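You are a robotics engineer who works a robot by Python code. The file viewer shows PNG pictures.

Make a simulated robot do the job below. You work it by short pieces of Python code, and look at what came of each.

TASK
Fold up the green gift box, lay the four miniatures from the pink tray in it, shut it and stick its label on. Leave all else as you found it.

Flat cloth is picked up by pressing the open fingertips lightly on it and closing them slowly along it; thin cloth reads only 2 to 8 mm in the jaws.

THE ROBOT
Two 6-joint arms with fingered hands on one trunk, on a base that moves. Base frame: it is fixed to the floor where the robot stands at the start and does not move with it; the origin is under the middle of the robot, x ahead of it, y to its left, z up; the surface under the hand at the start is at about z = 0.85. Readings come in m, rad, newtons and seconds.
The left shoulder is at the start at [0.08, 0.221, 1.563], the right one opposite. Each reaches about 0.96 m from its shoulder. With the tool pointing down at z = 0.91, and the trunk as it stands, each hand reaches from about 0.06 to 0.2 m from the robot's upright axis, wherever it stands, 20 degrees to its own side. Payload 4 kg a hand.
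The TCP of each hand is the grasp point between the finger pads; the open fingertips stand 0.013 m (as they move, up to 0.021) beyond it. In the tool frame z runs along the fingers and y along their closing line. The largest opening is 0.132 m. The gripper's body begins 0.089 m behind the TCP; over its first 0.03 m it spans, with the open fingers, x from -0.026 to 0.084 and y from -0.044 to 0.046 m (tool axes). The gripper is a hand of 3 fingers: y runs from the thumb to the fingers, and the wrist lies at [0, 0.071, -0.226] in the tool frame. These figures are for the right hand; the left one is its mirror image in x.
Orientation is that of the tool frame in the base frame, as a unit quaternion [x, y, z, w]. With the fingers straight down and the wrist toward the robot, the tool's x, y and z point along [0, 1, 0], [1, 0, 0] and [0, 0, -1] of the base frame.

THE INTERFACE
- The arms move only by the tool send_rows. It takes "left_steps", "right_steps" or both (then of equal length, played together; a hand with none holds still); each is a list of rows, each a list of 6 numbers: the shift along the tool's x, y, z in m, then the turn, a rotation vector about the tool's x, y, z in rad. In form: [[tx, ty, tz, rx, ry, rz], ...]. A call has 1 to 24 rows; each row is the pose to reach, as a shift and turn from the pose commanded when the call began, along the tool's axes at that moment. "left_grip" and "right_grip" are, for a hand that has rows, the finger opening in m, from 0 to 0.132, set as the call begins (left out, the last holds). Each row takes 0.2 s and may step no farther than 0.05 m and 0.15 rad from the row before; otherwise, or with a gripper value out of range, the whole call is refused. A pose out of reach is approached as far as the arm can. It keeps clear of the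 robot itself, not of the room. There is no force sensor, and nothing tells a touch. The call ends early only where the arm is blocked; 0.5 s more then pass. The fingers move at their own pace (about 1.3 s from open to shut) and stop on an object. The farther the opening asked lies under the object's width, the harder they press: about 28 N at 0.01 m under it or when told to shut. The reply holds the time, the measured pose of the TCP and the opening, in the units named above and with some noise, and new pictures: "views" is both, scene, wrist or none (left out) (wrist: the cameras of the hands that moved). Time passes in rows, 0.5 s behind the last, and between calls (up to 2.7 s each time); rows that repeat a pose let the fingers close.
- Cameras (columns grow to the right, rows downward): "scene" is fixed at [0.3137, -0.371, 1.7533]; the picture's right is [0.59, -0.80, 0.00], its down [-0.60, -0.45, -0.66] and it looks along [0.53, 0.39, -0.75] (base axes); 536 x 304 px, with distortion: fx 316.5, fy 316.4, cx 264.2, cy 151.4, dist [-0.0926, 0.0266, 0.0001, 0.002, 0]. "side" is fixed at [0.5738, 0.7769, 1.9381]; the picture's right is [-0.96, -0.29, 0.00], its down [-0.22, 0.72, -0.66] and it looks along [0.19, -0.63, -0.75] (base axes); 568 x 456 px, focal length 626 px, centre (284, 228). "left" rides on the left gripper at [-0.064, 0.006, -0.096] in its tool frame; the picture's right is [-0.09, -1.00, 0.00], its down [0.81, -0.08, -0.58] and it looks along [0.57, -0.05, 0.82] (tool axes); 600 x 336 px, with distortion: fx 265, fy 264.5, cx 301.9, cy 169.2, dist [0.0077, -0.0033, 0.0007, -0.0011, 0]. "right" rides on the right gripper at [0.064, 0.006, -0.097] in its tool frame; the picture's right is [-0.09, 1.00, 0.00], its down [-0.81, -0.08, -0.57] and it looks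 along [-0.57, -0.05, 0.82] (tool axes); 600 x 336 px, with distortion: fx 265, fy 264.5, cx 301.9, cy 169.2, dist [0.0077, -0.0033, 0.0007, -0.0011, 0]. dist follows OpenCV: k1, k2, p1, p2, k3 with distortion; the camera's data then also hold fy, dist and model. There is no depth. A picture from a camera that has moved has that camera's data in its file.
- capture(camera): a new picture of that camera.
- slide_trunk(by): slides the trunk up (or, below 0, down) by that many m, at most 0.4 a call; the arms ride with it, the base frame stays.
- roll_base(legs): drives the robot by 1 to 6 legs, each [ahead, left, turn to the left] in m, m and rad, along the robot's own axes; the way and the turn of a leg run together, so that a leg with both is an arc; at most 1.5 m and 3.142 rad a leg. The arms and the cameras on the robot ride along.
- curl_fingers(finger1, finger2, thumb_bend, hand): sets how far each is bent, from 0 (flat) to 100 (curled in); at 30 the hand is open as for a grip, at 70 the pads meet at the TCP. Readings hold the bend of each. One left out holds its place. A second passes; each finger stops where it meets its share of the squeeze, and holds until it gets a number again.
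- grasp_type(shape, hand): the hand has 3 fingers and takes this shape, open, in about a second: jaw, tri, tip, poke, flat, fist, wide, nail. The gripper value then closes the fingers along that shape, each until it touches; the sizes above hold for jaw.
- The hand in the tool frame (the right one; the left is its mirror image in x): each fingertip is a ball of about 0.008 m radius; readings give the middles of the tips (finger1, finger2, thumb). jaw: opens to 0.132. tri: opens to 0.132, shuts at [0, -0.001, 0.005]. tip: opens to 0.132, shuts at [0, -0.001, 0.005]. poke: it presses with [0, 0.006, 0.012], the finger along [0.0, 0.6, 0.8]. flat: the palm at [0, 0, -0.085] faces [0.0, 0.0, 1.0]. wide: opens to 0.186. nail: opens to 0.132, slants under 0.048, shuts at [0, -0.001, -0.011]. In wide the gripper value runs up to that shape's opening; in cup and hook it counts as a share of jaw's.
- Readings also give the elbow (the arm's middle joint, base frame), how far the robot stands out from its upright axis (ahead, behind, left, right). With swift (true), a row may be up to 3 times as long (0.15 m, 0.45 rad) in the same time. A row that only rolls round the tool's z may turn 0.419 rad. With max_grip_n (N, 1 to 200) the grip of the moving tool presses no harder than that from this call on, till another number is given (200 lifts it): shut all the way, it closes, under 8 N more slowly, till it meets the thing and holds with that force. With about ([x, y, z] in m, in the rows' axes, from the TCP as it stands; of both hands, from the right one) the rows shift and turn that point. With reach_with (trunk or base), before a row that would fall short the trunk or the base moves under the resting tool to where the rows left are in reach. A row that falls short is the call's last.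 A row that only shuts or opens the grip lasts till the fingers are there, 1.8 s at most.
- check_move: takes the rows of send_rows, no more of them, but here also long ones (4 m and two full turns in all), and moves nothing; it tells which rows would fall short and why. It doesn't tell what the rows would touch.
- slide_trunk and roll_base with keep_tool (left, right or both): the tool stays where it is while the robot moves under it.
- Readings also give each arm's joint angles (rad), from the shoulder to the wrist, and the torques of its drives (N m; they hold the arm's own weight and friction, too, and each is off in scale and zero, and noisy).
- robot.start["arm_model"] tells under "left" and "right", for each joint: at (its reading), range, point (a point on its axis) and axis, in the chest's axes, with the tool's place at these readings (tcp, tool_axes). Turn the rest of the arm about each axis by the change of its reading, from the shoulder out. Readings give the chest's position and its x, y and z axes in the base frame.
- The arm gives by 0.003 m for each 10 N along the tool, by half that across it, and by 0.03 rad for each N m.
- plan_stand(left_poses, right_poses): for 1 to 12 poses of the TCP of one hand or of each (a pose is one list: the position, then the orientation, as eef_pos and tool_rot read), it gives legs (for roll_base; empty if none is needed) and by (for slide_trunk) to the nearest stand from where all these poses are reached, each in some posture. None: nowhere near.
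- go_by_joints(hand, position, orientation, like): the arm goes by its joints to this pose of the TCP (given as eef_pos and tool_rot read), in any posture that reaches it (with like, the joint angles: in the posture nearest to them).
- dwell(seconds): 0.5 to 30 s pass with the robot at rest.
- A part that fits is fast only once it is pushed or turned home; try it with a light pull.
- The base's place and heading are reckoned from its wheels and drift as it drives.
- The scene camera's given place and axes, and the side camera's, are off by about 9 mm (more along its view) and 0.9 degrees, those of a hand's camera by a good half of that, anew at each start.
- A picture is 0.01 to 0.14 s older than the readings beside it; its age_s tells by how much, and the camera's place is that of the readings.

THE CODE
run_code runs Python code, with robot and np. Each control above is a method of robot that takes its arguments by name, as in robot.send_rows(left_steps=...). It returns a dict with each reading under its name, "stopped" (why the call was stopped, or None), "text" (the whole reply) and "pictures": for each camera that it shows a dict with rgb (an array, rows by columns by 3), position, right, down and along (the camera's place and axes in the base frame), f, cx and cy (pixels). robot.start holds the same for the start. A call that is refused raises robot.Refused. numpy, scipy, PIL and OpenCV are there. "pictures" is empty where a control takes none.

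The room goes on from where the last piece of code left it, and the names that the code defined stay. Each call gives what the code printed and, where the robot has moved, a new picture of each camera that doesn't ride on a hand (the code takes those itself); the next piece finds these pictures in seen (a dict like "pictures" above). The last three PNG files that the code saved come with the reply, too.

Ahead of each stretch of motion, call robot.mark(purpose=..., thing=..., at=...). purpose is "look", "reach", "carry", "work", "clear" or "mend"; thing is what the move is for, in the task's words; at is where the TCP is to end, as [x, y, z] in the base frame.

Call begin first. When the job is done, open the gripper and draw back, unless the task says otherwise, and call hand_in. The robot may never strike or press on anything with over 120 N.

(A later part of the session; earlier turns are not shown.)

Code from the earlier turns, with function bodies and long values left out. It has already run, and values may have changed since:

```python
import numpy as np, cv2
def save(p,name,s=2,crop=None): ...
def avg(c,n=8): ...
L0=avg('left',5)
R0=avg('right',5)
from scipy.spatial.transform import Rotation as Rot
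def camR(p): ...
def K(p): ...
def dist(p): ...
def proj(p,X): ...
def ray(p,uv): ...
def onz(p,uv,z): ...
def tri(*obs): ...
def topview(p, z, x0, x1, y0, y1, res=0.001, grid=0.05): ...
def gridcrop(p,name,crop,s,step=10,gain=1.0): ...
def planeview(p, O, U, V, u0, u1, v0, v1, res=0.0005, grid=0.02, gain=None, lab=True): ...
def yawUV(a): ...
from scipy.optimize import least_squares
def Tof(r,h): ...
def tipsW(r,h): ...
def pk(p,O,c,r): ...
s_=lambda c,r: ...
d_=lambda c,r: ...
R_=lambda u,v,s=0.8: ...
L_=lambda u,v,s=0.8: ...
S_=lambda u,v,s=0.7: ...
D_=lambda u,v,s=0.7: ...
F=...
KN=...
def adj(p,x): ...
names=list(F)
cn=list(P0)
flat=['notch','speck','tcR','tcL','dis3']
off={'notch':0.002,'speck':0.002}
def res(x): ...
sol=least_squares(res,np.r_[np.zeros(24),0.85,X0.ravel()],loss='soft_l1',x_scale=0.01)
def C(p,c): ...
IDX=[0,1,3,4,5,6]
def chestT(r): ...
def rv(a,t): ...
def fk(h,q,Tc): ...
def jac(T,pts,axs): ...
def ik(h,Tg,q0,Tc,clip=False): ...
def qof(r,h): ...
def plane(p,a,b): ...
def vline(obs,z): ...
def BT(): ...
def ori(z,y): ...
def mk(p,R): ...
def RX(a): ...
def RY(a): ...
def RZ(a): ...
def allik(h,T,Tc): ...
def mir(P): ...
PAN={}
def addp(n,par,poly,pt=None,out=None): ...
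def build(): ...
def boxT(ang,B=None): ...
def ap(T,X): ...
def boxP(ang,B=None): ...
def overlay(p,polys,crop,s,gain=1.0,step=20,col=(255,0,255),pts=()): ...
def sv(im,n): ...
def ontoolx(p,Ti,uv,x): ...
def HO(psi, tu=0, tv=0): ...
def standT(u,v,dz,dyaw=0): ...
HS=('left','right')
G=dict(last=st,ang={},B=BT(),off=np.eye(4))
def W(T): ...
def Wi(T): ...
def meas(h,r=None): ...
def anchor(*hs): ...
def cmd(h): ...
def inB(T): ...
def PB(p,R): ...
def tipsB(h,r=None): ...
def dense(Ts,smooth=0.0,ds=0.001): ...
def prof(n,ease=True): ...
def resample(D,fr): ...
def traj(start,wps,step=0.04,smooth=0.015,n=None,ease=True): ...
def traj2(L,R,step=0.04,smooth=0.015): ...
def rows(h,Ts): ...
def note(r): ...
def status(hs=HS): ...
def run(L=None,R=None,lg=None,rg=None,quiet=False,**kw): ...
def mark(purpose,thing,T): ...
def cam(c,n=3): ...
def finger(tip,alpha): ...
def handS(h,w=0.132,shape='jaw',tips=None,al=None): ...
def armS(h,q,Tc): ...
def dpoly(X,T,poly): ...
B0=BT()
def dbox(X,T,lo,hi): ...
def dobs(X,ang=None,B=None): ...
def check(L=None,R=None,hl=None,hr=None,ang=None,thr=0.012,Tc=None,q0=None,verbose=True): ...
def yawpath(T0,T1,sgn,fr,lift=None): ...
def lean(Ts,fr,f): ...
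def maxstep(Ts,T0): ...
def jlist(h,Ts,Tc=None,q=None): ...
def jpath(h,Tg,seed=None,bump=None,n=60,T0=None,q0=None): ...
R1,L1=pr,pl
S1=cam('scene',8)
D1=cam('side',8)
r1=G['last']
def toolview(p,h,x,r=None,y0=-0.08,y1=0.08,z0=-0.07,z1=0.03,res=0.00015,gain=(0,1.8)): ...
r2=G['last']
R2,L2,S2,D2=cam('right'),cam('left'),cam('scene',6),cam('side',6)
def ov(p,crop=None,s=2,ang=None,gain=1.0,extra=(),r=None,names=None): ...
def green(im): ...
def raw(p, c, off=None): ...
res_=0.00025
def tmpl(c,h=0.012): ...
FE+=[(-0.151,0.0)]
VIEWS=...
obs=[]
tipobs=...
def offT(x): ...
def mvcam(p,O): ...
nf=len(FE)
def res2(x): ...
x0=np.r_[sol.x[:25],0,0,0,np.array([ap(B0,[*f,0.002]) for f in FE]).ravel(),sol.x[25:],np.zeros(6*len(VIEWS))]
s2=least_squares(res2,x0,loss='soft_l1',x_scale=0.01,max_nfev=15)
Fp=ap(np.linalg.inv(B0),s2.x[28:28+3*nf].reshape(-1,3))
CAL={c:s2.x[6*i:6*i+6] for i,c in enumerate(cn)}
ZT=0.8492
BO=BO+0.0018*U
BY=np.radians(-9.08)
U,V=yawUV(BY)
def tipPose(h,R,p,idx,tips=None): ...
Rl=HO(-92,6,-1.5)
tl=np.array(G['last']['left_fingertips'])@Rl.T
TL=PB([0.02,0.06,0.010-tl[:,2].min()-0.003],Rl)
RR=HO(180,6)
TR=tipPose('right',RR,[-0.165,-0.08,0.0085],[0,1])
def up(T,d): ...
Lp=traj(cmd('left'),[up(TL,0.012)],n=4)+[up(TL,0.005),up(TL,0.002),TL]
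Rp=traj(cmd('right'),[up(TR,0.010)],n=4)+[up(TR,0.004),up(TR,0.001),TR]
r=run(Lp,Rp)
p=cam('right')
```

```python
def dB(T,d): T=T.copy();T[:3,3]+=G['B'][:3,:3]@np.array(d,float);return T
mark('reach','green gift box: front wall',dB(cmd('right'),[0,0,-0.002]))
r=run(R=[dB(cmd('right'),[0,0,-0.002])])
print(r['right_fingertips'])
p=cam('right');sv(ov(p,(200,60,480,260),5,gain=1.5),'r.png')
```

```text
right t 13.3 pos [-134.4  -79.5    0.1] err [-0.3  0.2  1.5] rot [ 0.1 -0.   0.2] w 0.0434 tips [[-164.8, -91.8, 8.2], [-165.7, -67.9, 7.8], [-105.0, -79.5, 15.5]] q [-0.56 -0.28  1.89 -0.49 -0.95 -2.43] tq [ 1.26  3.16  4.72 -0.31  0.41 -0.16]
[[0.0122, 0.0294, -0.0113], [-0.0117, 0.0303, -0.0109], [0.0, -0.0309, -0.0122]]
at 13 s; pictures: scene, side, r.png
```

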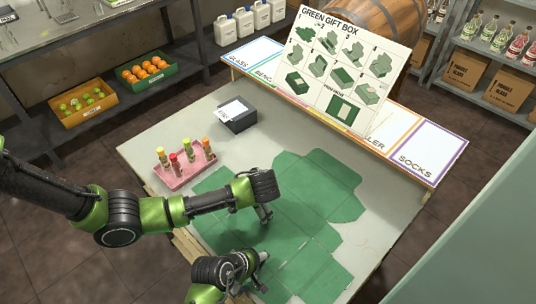

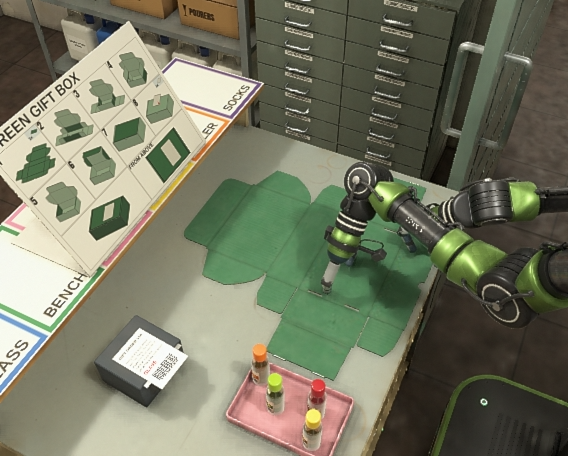

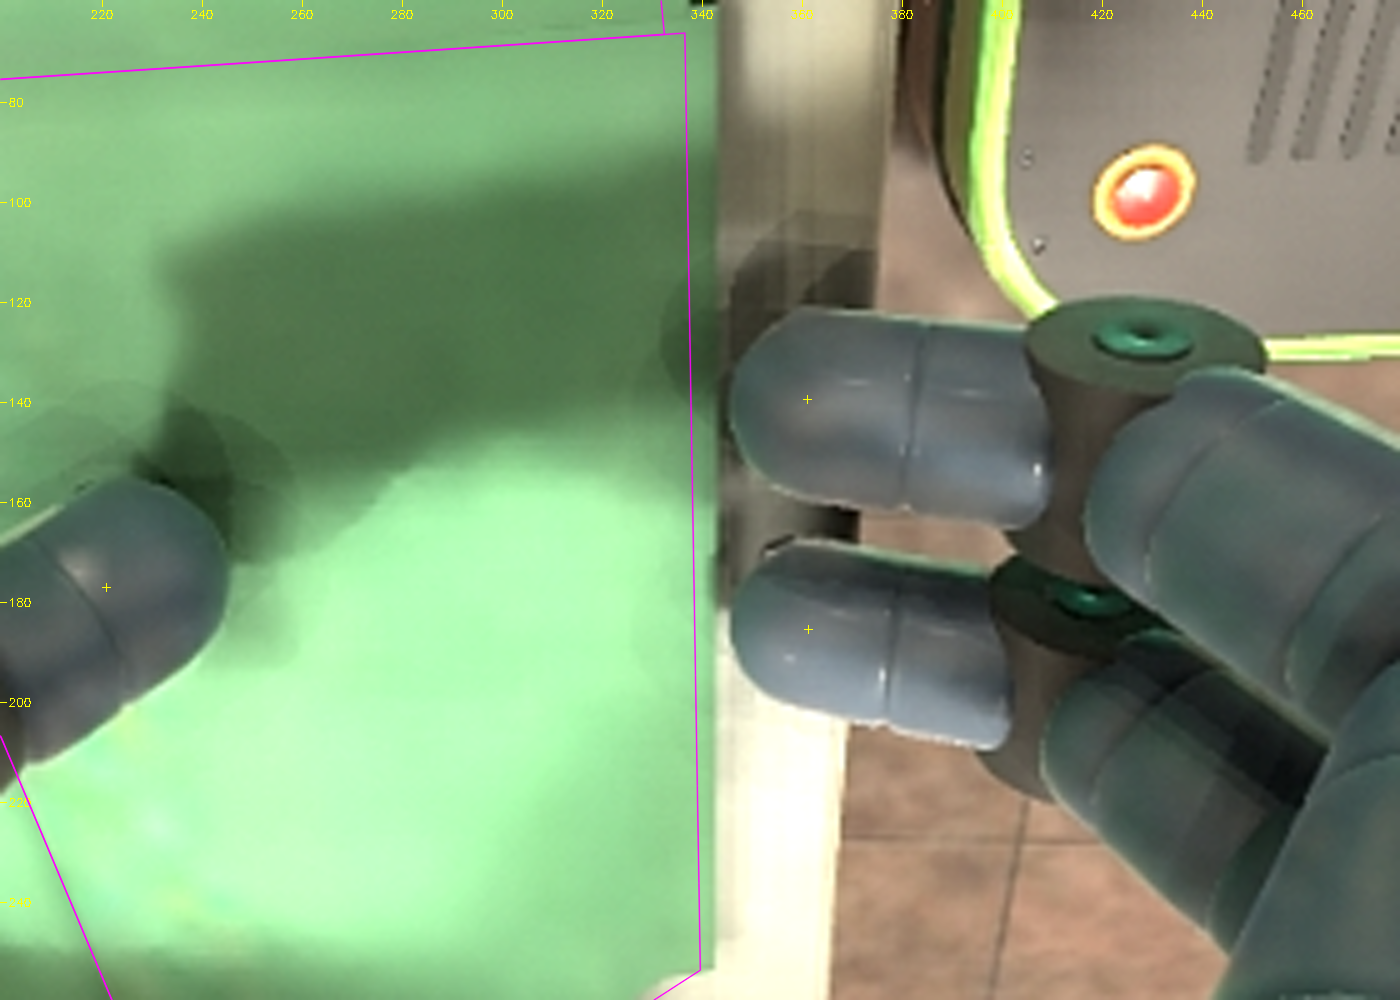

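```python
def avg(c,n=8):
    ps=[robot.capture(camera=c)['pictures'][c] for i in range(n)]
    p=dict(ps[-1]); p['rgb']=np.mean([q['rgb'].astype(float) for q in ps],axis=0).round().astype(np.uint8)
    p['position']=np.mean([q['position'] for q in ps],0);M=np.mean([camR(q) for q in ps],0);u_,_,v_=np.linalg.svd(M);p['right'],p['down'],p['along']=u_@v_
    return p
print(np.std([robot.capture(camera='right')['pictures']['right']['position'] for i in range(6)],0))
T0=cmd('right')
mark('work','green gift box: front wall',dB(T0,[0.012,0,0]))
r=run(R=[dB(T0,[d,0,0]) for d in(0.004,0.008,0.012)])
print(r['right_fingertips'])
p=cam('right');sv(ov(p,(200,60,480,260),5,gain=1.5),'r.png')
```

```text
[0. 0. 0.]
right t 14.6 pos [-126.1  -80.1    1.7] err [-4.  -0.4  3.1] rot [0.  0.4 0.1] w 0.0456 tips [[-160.3, -93.0, 9.0], [-160.3, -68.5, 8.6], [-96.6, -80.1, 16.9]] q [-0.53 -0.26  1.87 -0.47 -0.95 -2.46] tq [ 1.47  6.06  4.12 -0.88  1.42  0.01]
[[0.0128, 0.0333, -0.0106], [-0.0117, 0.0333, -0.0102], [0.0, -0.0309, -0.0122]]
at 15 s; pictures: scene, side, r.png
```

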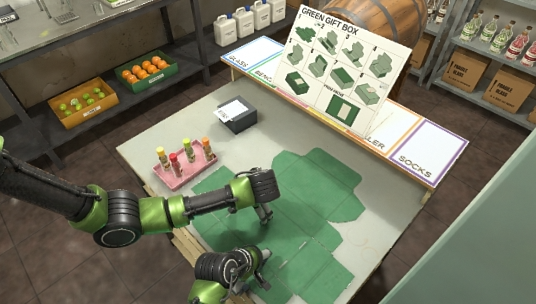

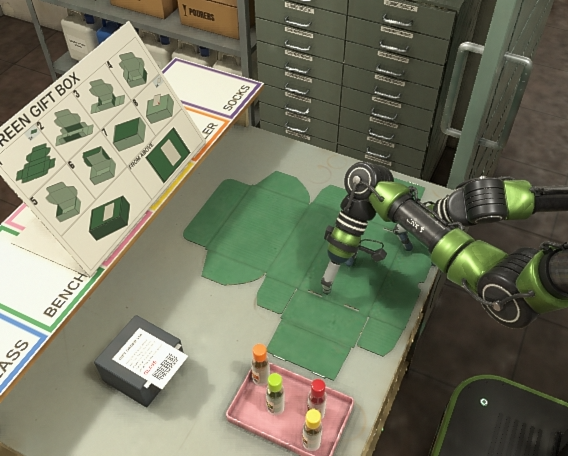

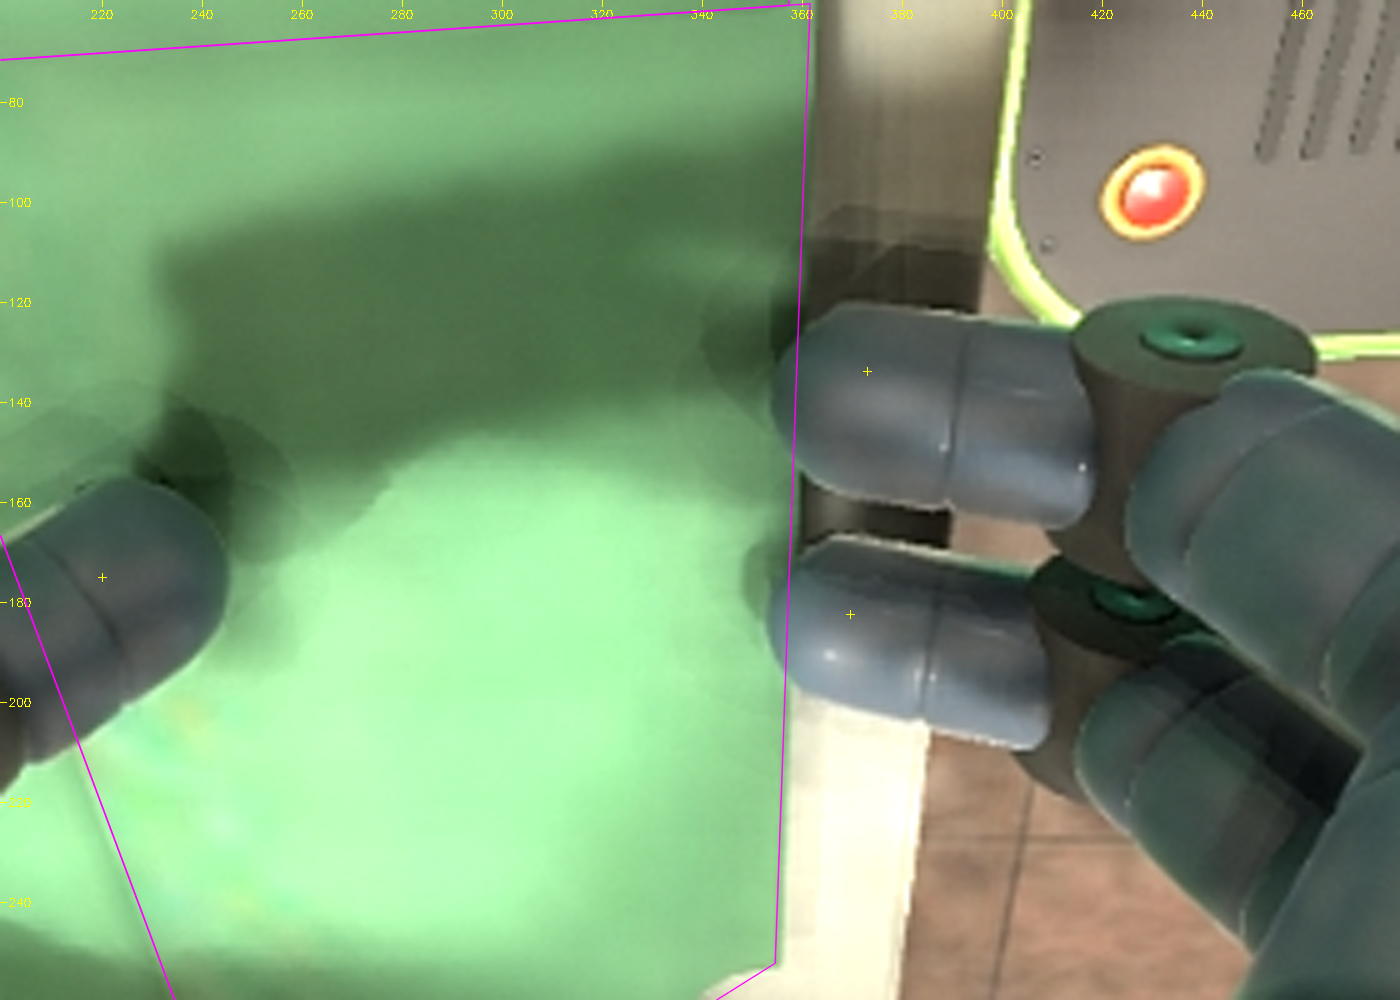

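```python
T0=cmd('right')
mark('work','green gift box: front wall',dB(T0,[0.001,0,0.013]))
r=run(R=[dB(T0,d) for d in([0,0,0.003],[0,0,0.006],[0.0003,0,0.009],[0.0008,0,0.013])])
print(r['right_fingertips'])
p=cam('right');sv(ov(p,(200,20,480,260),5,gain=1.5),'r.png')
```

```text
right t 16.1 pos [-123.6  -80.7    9. ] err [-2.2 -1.  -2.6] rot [-0.1  0.1  0.3] w 0.0422 tips [[-153.2, -92.7, 16.2], [-153.5, -69.6, 16.0], [-94.1, -80.6, 24.3]] q [-0.53 -0.26  1.89 -0.46 -0.96 -2.47] tq [ 0.18  8.98  8.38 -0.66  1.62  0.3 ]
[[0.0118, 0.0288, -0.0102], [-0.0113, 0.029, -0.0101], [0.0, -0.0309, -0.0122]]
at 16 s; pictures: scene, side, r.png
```

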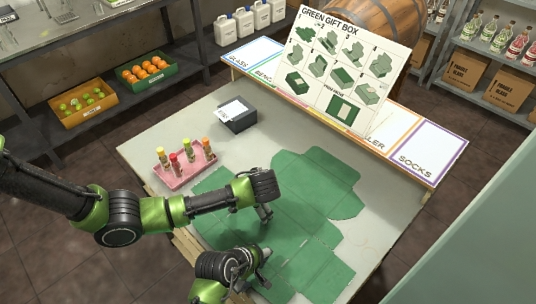

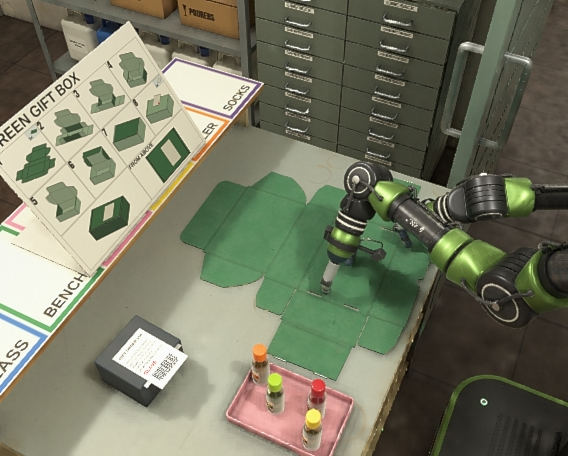

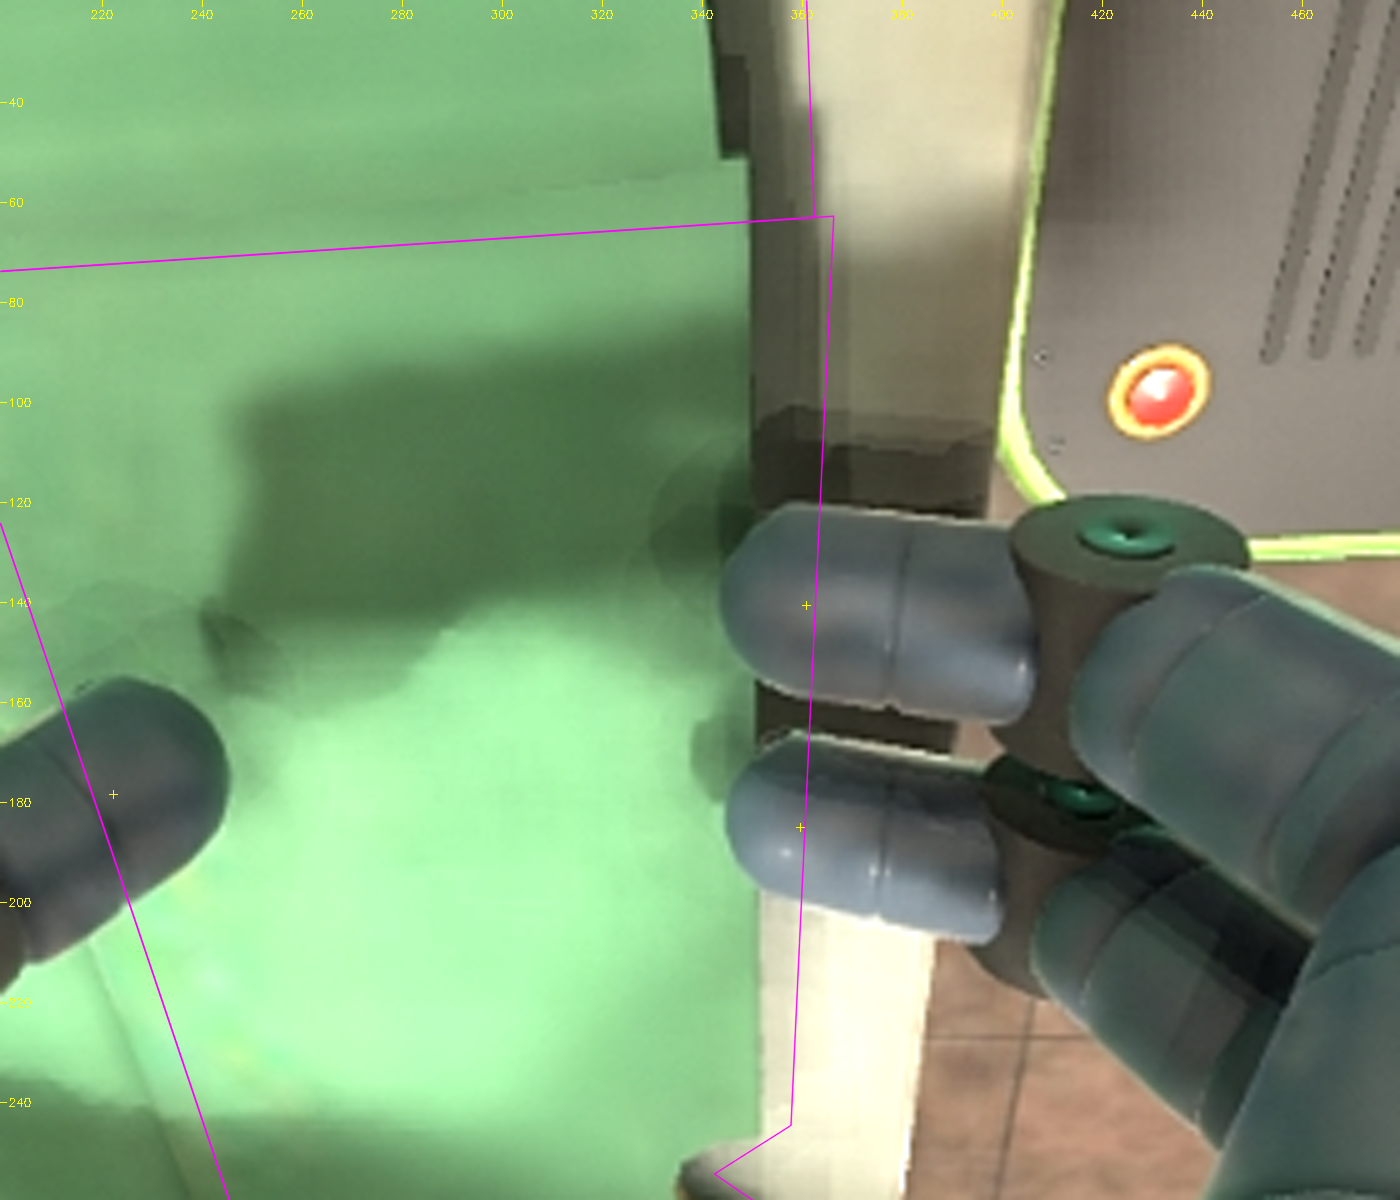

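```python
def robotSph(r=None):
    r=r or G['last'];Tc=W(chestT(r));o=[]
    for h in HS:
        s,l=handS(h,r[h+'_width'],r[h+'_shape'],tips=r[h+'_fingertips']);s2,l2=armS(h,qof(r,h),Tc)
        o.append(np.c_[ap(meas(h,r),s[:,:3]),s[:,3]]);o.append(s2)
    return np.vstack(o)
def inpoly(Y,poly):
    A=poly;Bq=np.roll(poly,-1,0);E=Bq-A
    cr=((A[None,:,1]>Y[:,None,1])!=(Bq[None,:,1]>Y[:,None,1]))&(Y[:,None,0]<E[None,:,0]*(Y[:,None,1]-A[None,:,1])/(E[None,:,1]+1e-12)+A[None,:,0])
    return cr.sum(1)%2==1
def edgeSamples(ds=0.008):
    o=[]
    for n,p in PAN.items():
        P=p['poly']
        hinges=[(q['pt'],np.array(q['out'])) for m,q in PAN.items() if q['par']==n or (m==n and q['par'])]
        for i in range(len(P)):
            a,b=P[i],P[(i+1)%len(P)];L=np.linalg.norm(b-a)
            if L<0.012: continue
            own=p['par'] is not None and abs((a-p['pt'])@p['out'])<1e-5 and abs((b-p['pt'])@p['out'])<1e-5
            cr=any(abs((a-c)@w)<1e-5 and abs((b-c)@w)<1e-5 for c,w in hinges)
            if cr and not own: continue
            k=max(int(L/ds),1)
            for t in (np.arange(k)+0.5)/k: o.append((n,np.r_[a+(b-a)*t,0],np.r_[(b-a)/L,0],own))
    return o
ES=edgeSamples()
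def visible(o,X,Ts,own,sph):
    d=X-o;L=np.linalg.norm(d,axis=1);d=d/L[:,None];vis=np.ones(len(X),bool)
    c=sph[:,:3]-o;t=d@c.T;dd=np.sqrt(np.maximum((c*c).sum(1)[None]-t*t,0));near=np.linalg.norm(c,axis=1)>sph[:,3]+0.012
    vis&=~((dd<sph[:,3][None]*1.1+0.003)&(t<L[:,None])&(t>0)&near[None]).any(1)
    for n,T in Ts.items():
        nn=T[:3,2];t=((T[:3,3]-o)@nn)/(d@nn+1e-12);Y=ap(np.linalg.inv(T),o+d*t[:,None])
        vis&=~(inpoly(Y[:,:2],PAN[n]['poly'])&(t>0)&(t<L-0.004)&(own!=n))
    return vis
def fit(ps,free=(),pose=True,its=(10,6,4,3,2),commit=True,tilt=False,skip=()):
    ang=dict(G['ang']);B=G['B'].copy();sph=robotSph();own=np.array([e[0] for e in ES]);Pl=np.array([e[1] for e in ES]);Dl=np.array([e[2] for e in ES]);cre=np.array([e[3] for e in ES])
    def pts(a,Bq):
        Ts=boxT(a,Bq);X=np.zeros_like(Pl);D=np.zeros_like(Pl)
        for n,T in Ts.items(): m=own==n;X[m]=ap(T,Pl[m]);D[m]=Dl[m]@T[:3,:3].T
        return Ts,X,D
    def unp(x):
        a=dict(ang)
        for i,n in enumerate(free): a[n]=ang.get(n,0)+x[6+i]*100
        return a,B@mk([x[0]*pose,x[1]*pose,x[3]*tilt],Rot.from_rotvec([x[4]*tilt,x[5]*tilt,x[2]*pose]).as_matrix())
    ims=[cv2.GaussianBlur(np.log(p['rgb'].astype(np.float32)+12),(0,0),0.6) for p in ps]
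    for sr in its:
        Ts,X,D=pts(ang,B);M=[]
        okc=np.array([(not c or abs(ang.get(n,0))>25) and n not in skip for n,c in zip(own,cre)])
        for p,im in zip(ps,ims):
            uv=proj(p,X);H_,W_=im.shape[:2];ok=okc&(uv[:,0]>3)&(uv[:,0]<W_-4)&(uv[:,1]>3)&(uv[:,1]<H_-4)&visible(p['position'],X,Ts,own,sph)
            i=np.where(ok)[0]
            if len(i)==0: continue
            t=proj(p,X[i]+0.001*D[i])-uv[i];t/=np.linalg.norm(t,axis=1,keepdims=True)+1e-9;nr=np.c_[-t[:,1],t[:,0]]
            sc=p['f']/np.linalg.norm(X[i]-p['position'],axis=1)/1000;rng=np.maximum(sr*sc,1.5)
            s=np.linspace(-1,1,41)[None]*rng[:,None];Q=(uv[i][:,None]+s[...,None]*nr[:,None])
            f=lambda Q:cv2.remap(im,Q[...,0].astype(np.float32),Q[...,1].astype(np.float32),cv2.INTER_LINEAR,borderMode=cv2.BORDER_REPLICATE)
            g=f(Q+0.7*nr[:,None])-f(Q-0.7*nr[:,None]);g=np.abs(g[...,1]-(g[...,0]+g[...,2])/2)*2+0.35*np.abs(g.mean(-1))
            j=(g*np.exp(-0.7*(s/rng[:,None])**2)).argmax(1);k=np.arange(len(i));good=(g[k,j]>0.035)&(j>0)&(j<40)
            M.append((p,i[good],Q[k,j][good],nr[good],1/(0.5+0.8*sc[good])))
        def rs(x):
            a,Bq=unp(x);_,Xn,_=pts(a,Bq)
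            return np.concatenate([((proj(p,Xn[i])-q)*nr).sum(1)*w for p,i,q,nr,w in M]+[x*5])
        s=least_squares(rs,np.zeros(6+len(free)),loss='cauchy',f_scale=max(0.7,sr/5),max_nfev=8);ang,B=unp(s.x)
    cnt={n:sum(int((own[i]==n).sum()) for p,i,*_ in M) for n in free}
    E=np.linalg.inv(BT())@B
    print('fit: shift',np.round(E[:3,3]*1000,1),'rot',np.round(np.degrees(Rot.from_matrix(E[:3,:3]).as_rotvec()),2),{n:(round(float(ang[n]),1),cnt[n]) for n in free},'med',round(float(np.median(np.abs(s.fun))),2),len(s.fun))
    if commit: G['ang']=ang;G['B']=B
    return ang,B
def look(n=2):
    G['ps']={c:cam(c,n) for c in('side','scene','left','right')};return list(G['ps'].values())
def show(names=None,dc=(170,130,470,400),sc=(160,90,400,304),gain=1.2,plain=False):
    P=G['ps'];nm=[] if plain else names
    a=ov(P['side'],dc,3.0,gain=gain,names=nm);b=ov(P['scene'],sc,a.shape[0]/(sc[3]-sc[1]),gain=gain,names=nm);h=min(a.shape[0],b.shape[0]);sv(np.hstack([a[:h],b[:h]]),'a.png')
    sv(np.vstack([ov(P['left'],s=2,names=nm,gain=gain),ov(P['right'],s=2,names=nm,gain=gain)]),'b.png')
def wrench(h,tq0,r=None):
    r=r or G['last'];T,p,a=fk(h,qof(r,h),W(chestT(r)));J=jac(T,p,a)[:3];d=np.array(r[h+'_joint torques'])[IDX]-tq0
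    w=1/np.array([.8,.8,.6,.2,.2,.15]);return G['B'][:3,:3].T@np.linalg.lstsq(J.T*w[:,None],d*w,rcond=None)[0]
G['ang']={'F':6}
ps=look();fit(ps,['F']);show()
print('force by hand',wrench('right',np.array([0.4,4.1,6.7,-0.43,0.45,0.0])),wrench('left',np.array([0.5,14,6.7,-0.6,0.1,0.1])));status()
```

```text
fit: shift [4.5 1.2 0. ] rot [0.   0.   1.72] {'F': (1.0, 43)} med 0.39 461
force by hand [5.3749 2.2844 1.325 ] [ -1.895   -2.0829 -15.4301]
left t 16.1 pos [16.8 57.8 18.7] err [-0.4 -0.5  6.6] rot [ 0.3 -0.2 -0. ] w 0.0704 tips [[2.8, 16.1, 13.6], [25.6, 15.5, 15.4], [20.5, 102.9, 14.1]] q [-0.46  0.36  1.23 -0.67 -1.76 -1.19] tq [-0.13  5.88  1.37  1.23 -0.12 -0.12]
right t 16.1 pos [-130.5  -78.     9. ] err [-2.3 -0.9 -2.6] rot [-0.1  0.1  0.3] w 0.0422 tips [[-160.5, -89.1, 16.2], [-160.1, -66.0, 16.0], [-101.0, -78.7, 24.3]] q [-0.53 -0.26  1.89 -0.46 -0.96 -2.47] tq [ 0.18  8.98  8.38 -0.66  1.62  0.3 ]
at 16 s; pictures: a.png, b.png
```

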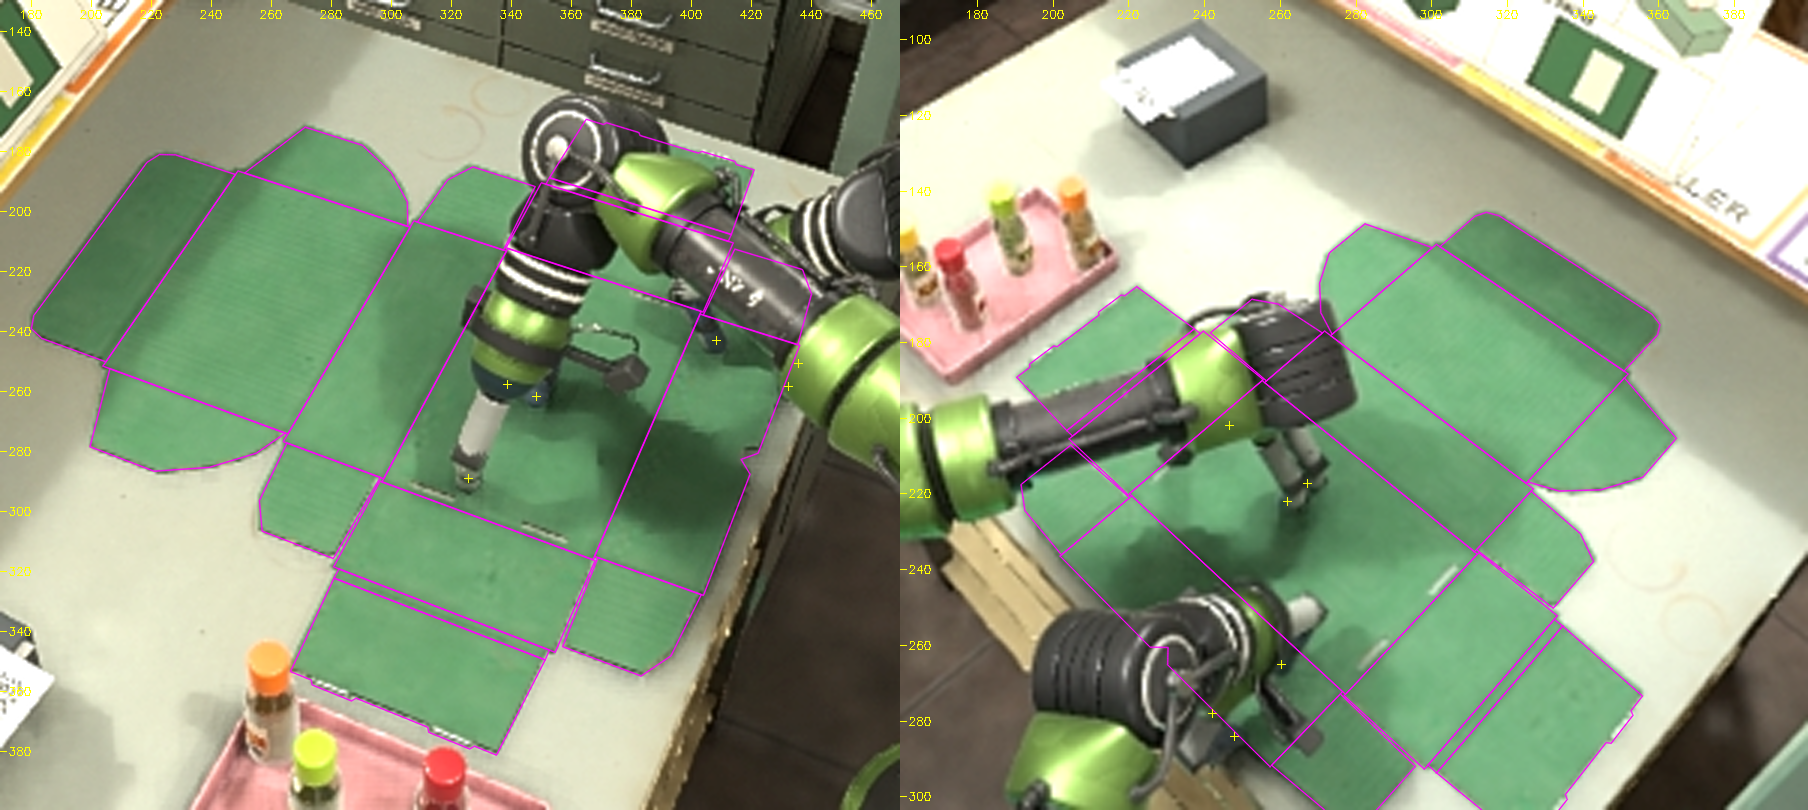

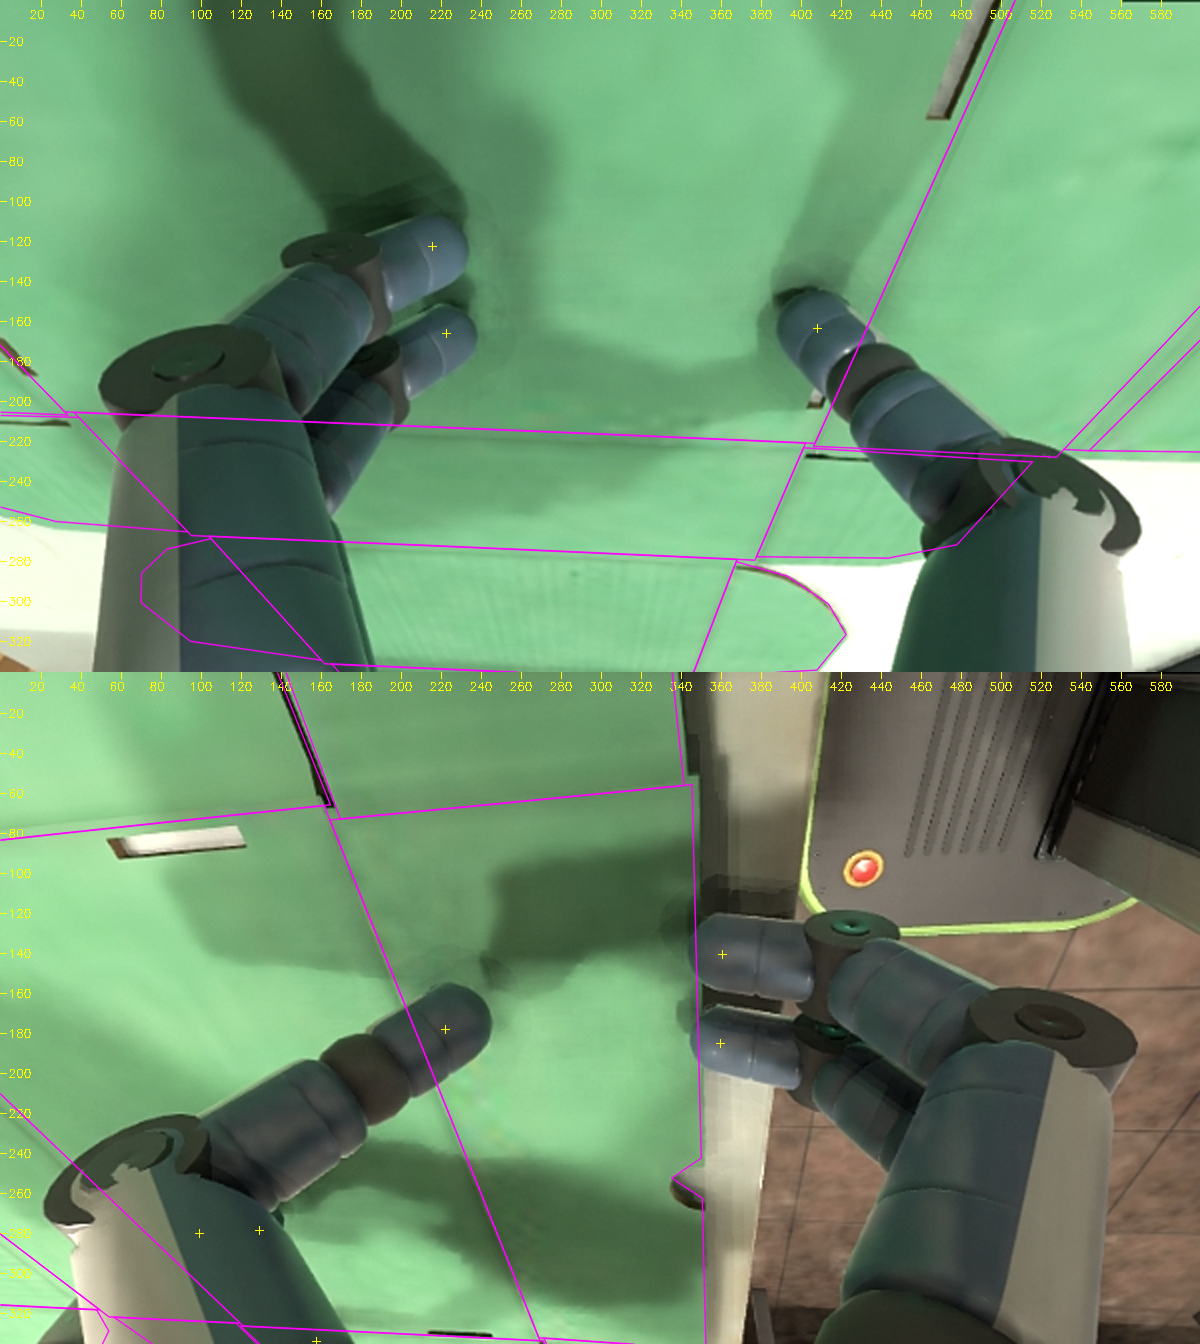

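```python
G['ang']['F']=6
T0=inB(cmd('right'));tp=np.array([0.0,0.0298,-0.0111])
pk0=ap(T0,tp)+[0.0045,0,-0.008];pkT=ap(np.linalg.inv(T0),pk0);cF=np.array([-0.0785,pk0[1],0.001])
R_F=np.hypot(*(pk0-cF)[[0,2]]);th0=np.degrees(np.arctan2(pk0[2]-cF[2],cF[0]-pk0[0]));print(R_F,th0)
def frontPose(th,dr=0):
    R=HO(180,6+0.28*(th-th0));a=np.radians(th);rr=R_F-0.0012*np.sin(min(a,np.pi/2))+dr
    return PB(cF+rr*np.array([-np.cos(a),0,np.sin(a)])-R@pkT,R)
ths=np.linspace(th0,50,9)[1:];Rp=[frontPose(t) for t in ths]
thz=np.linspace(th0,110,18)[1:];check(R=[frontPose(t) for t in thz],ang=[{'F':t} for t in thz])
mark('work','green gift box: front wall',Rp[-1])
r=run(R=Rp);print(r['right_fingertips'])
G['ang']['F']=49
ps=look();fit(ps,['F']);show()
print('force by hand',wrench('right',np.array([0.4,5,6.9,-0.43,0.6,0.0])))
```

```text
0.07672359583595573 7.869833535454804
n 17 jointmargin {'left': (0.27, 4, 16), 'right': (0.49, 5, 0)} maxdq {'left': 0.0, 'right': 0.06} qend {'left': [-0.45, 0.37, 1.19, -0.66, -1.74, -1.18], 'right': [-0.51, -0.23, 1.88, -0.93, -0.59, -2.17]}
   l f1-base -3@0 ; l th-base -3@0 ; r f2-F -2@8 ; r f1-F -2@8 ; l f2-base -1@0 ; l f1-table -1@0 ; l th-table -1@0 ; l f2-table 1@0 ; l th-SL 11@0 ; LR - 24@16,wrist,body
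right t 18.4 pos [-101.8  -75.9   61.9] err [-0.3  0.5 -2.6] rot [ 0.1 -0.1  0.2] w 0.0431 tips [[-133.5, -88.2, 63.5], [-133.8, -64.1, 62.9], [-76.2, -75.8, 83.0]] q [-0.55 -0.29  2.01 -0.59 -0.87 -2.44] tq [-0.11  3.61  7.16 -0.43  0.61  0.01]
[[0.0122, 0.0297, -0.0113], [-0.0119, 0.0301, -0.0107], [0.0, -0.0309, -0.0122]]
fit: shift [5.6 0.8 0. ] rot [0.   0.   1.85] {'F': (42.1, 56)} med 0.35 503
force by hand [-1.7184 -0.0568  1.0639]
at 18 s; pictures: scene, side, a.png, b.png
```

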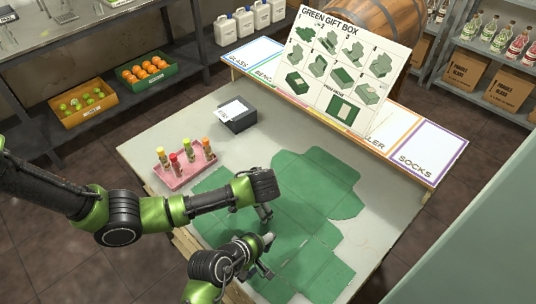

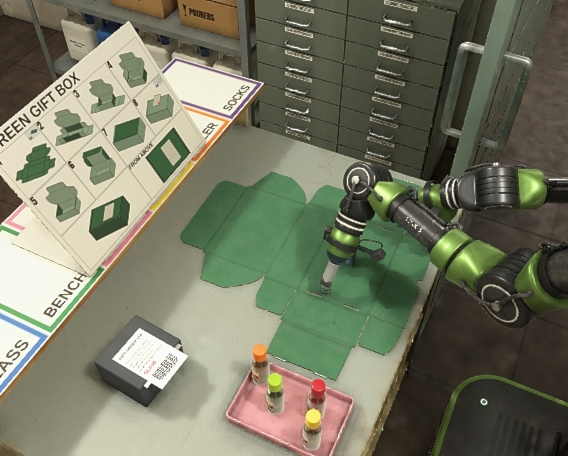

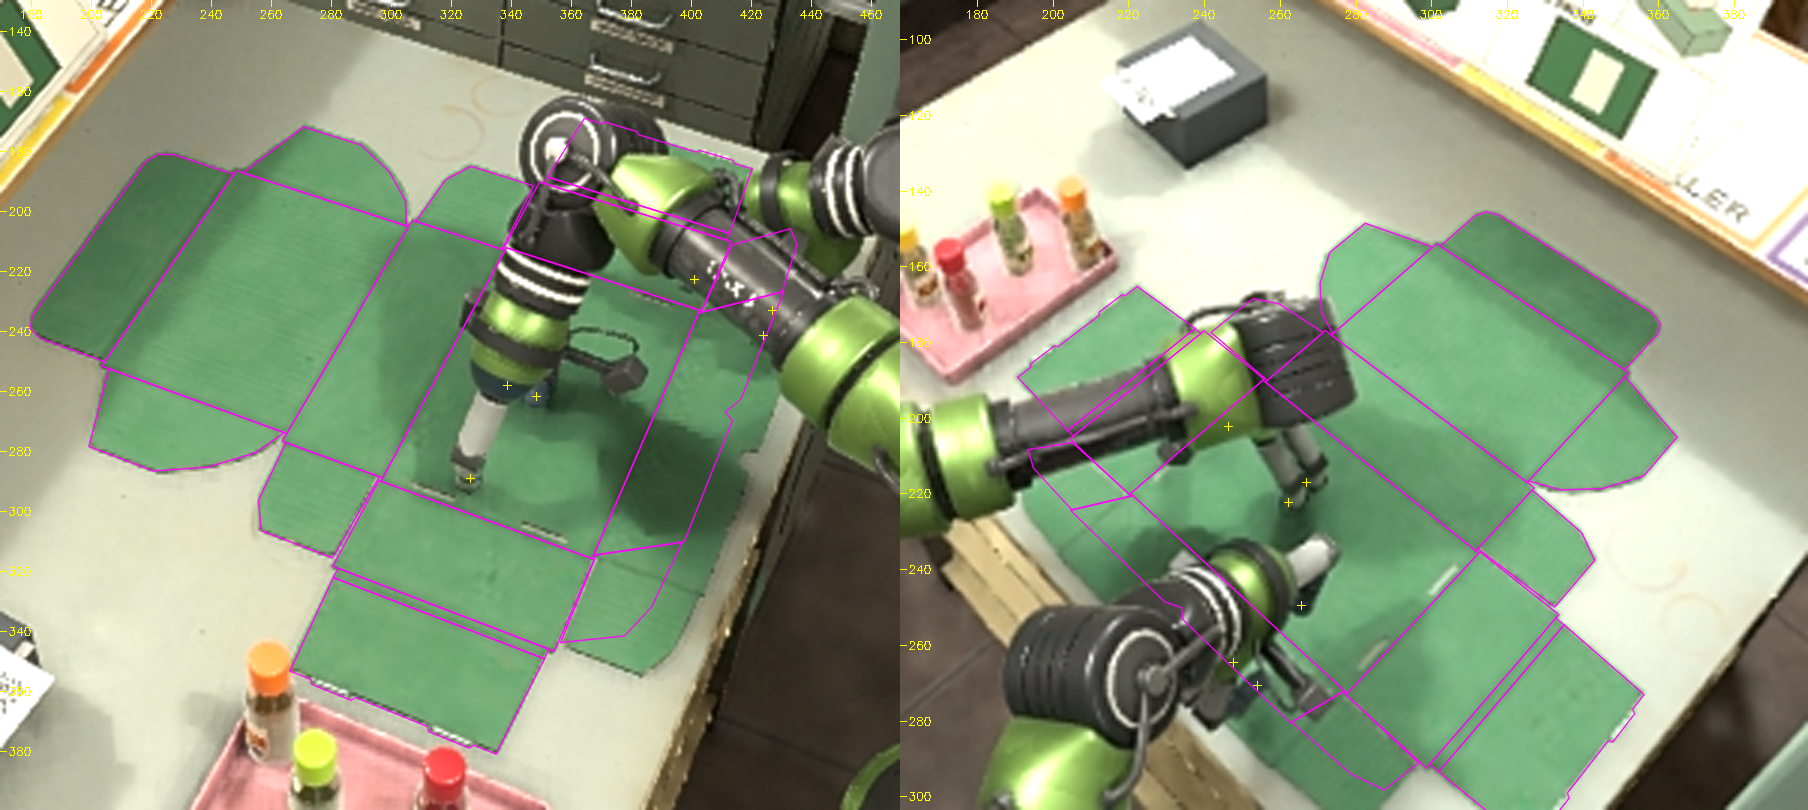

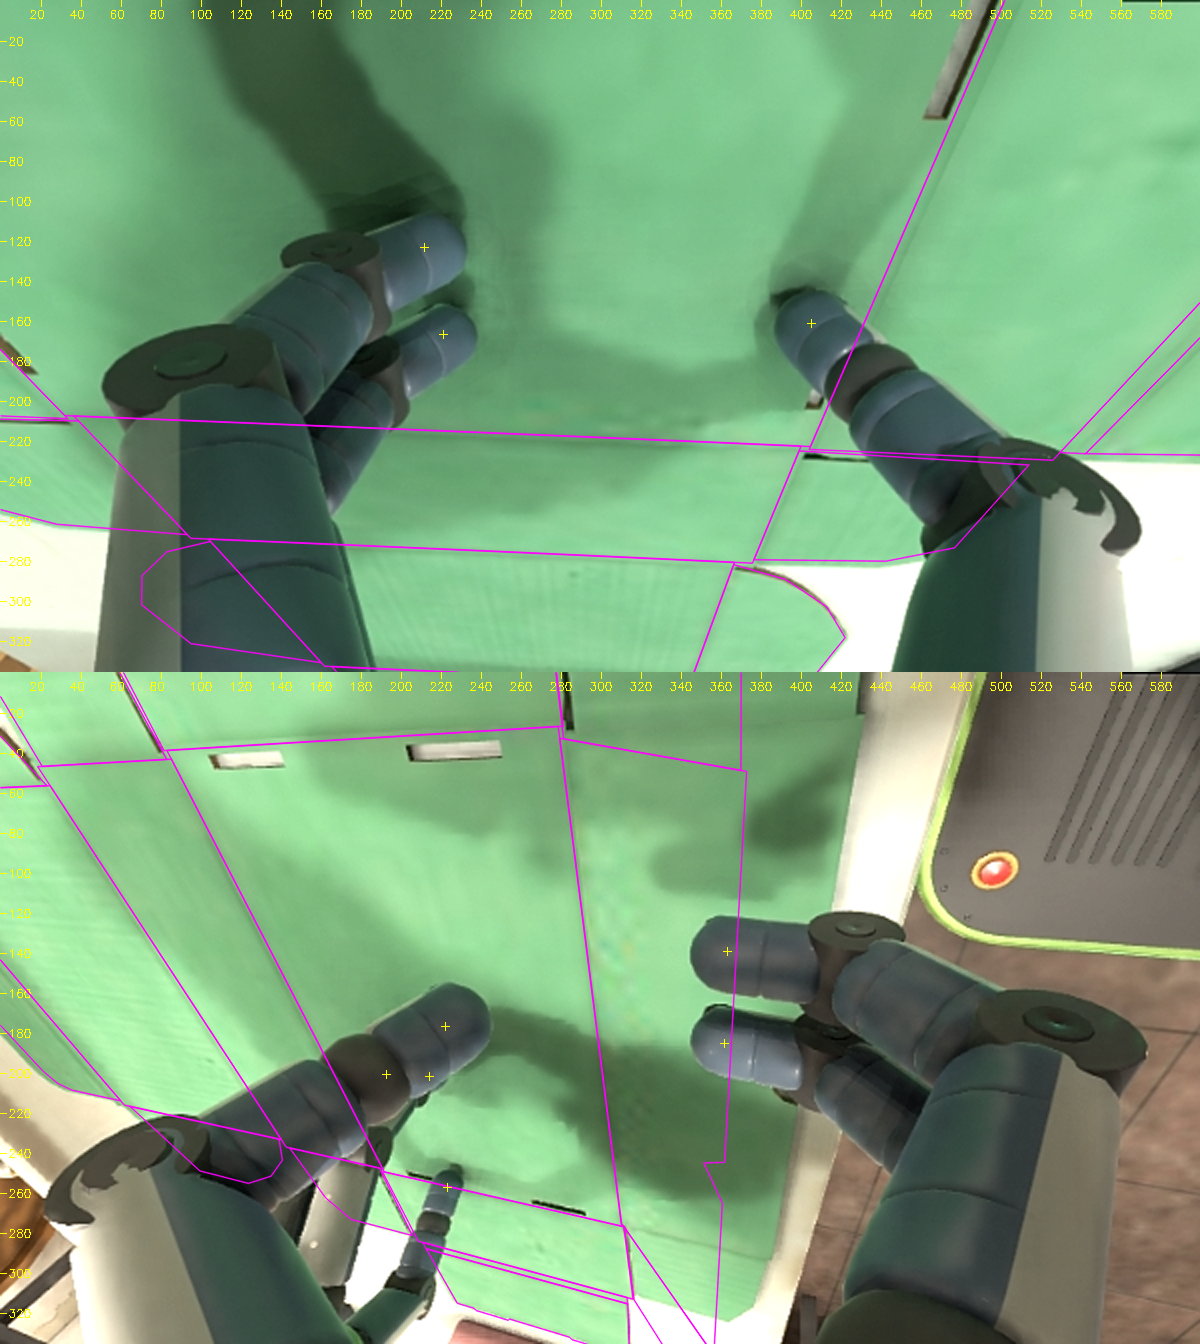

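```python
G['ang']['F']=2
ps=look(5);fit(ps,['F']);fit(ps[:2],['F'],commit=False)
P=G['ps']
sv(ov(P['right'],(250,0,490,336),4,gain=1.1),'r.png')
a=ov(P['side'],(350,270,440,370),8,gain=1.5,names=[]);b=ov(D2,(350,270,440,370),8,gain=1.5,names=[]);sv(np.hstack([a,b]),'a.png')
```

```text
fit: shift [5.3 1.1 0. ] rot [0.   0.   1.83] {'F': (-1.3, 34)} med 0.33 507
fit: shift [5.3 0.7 0. ] rot [0.   0.   1.82] {'F': (-3.5, 28)} med 0.32 415
at 18 s; pictures: r.png, a.png
```

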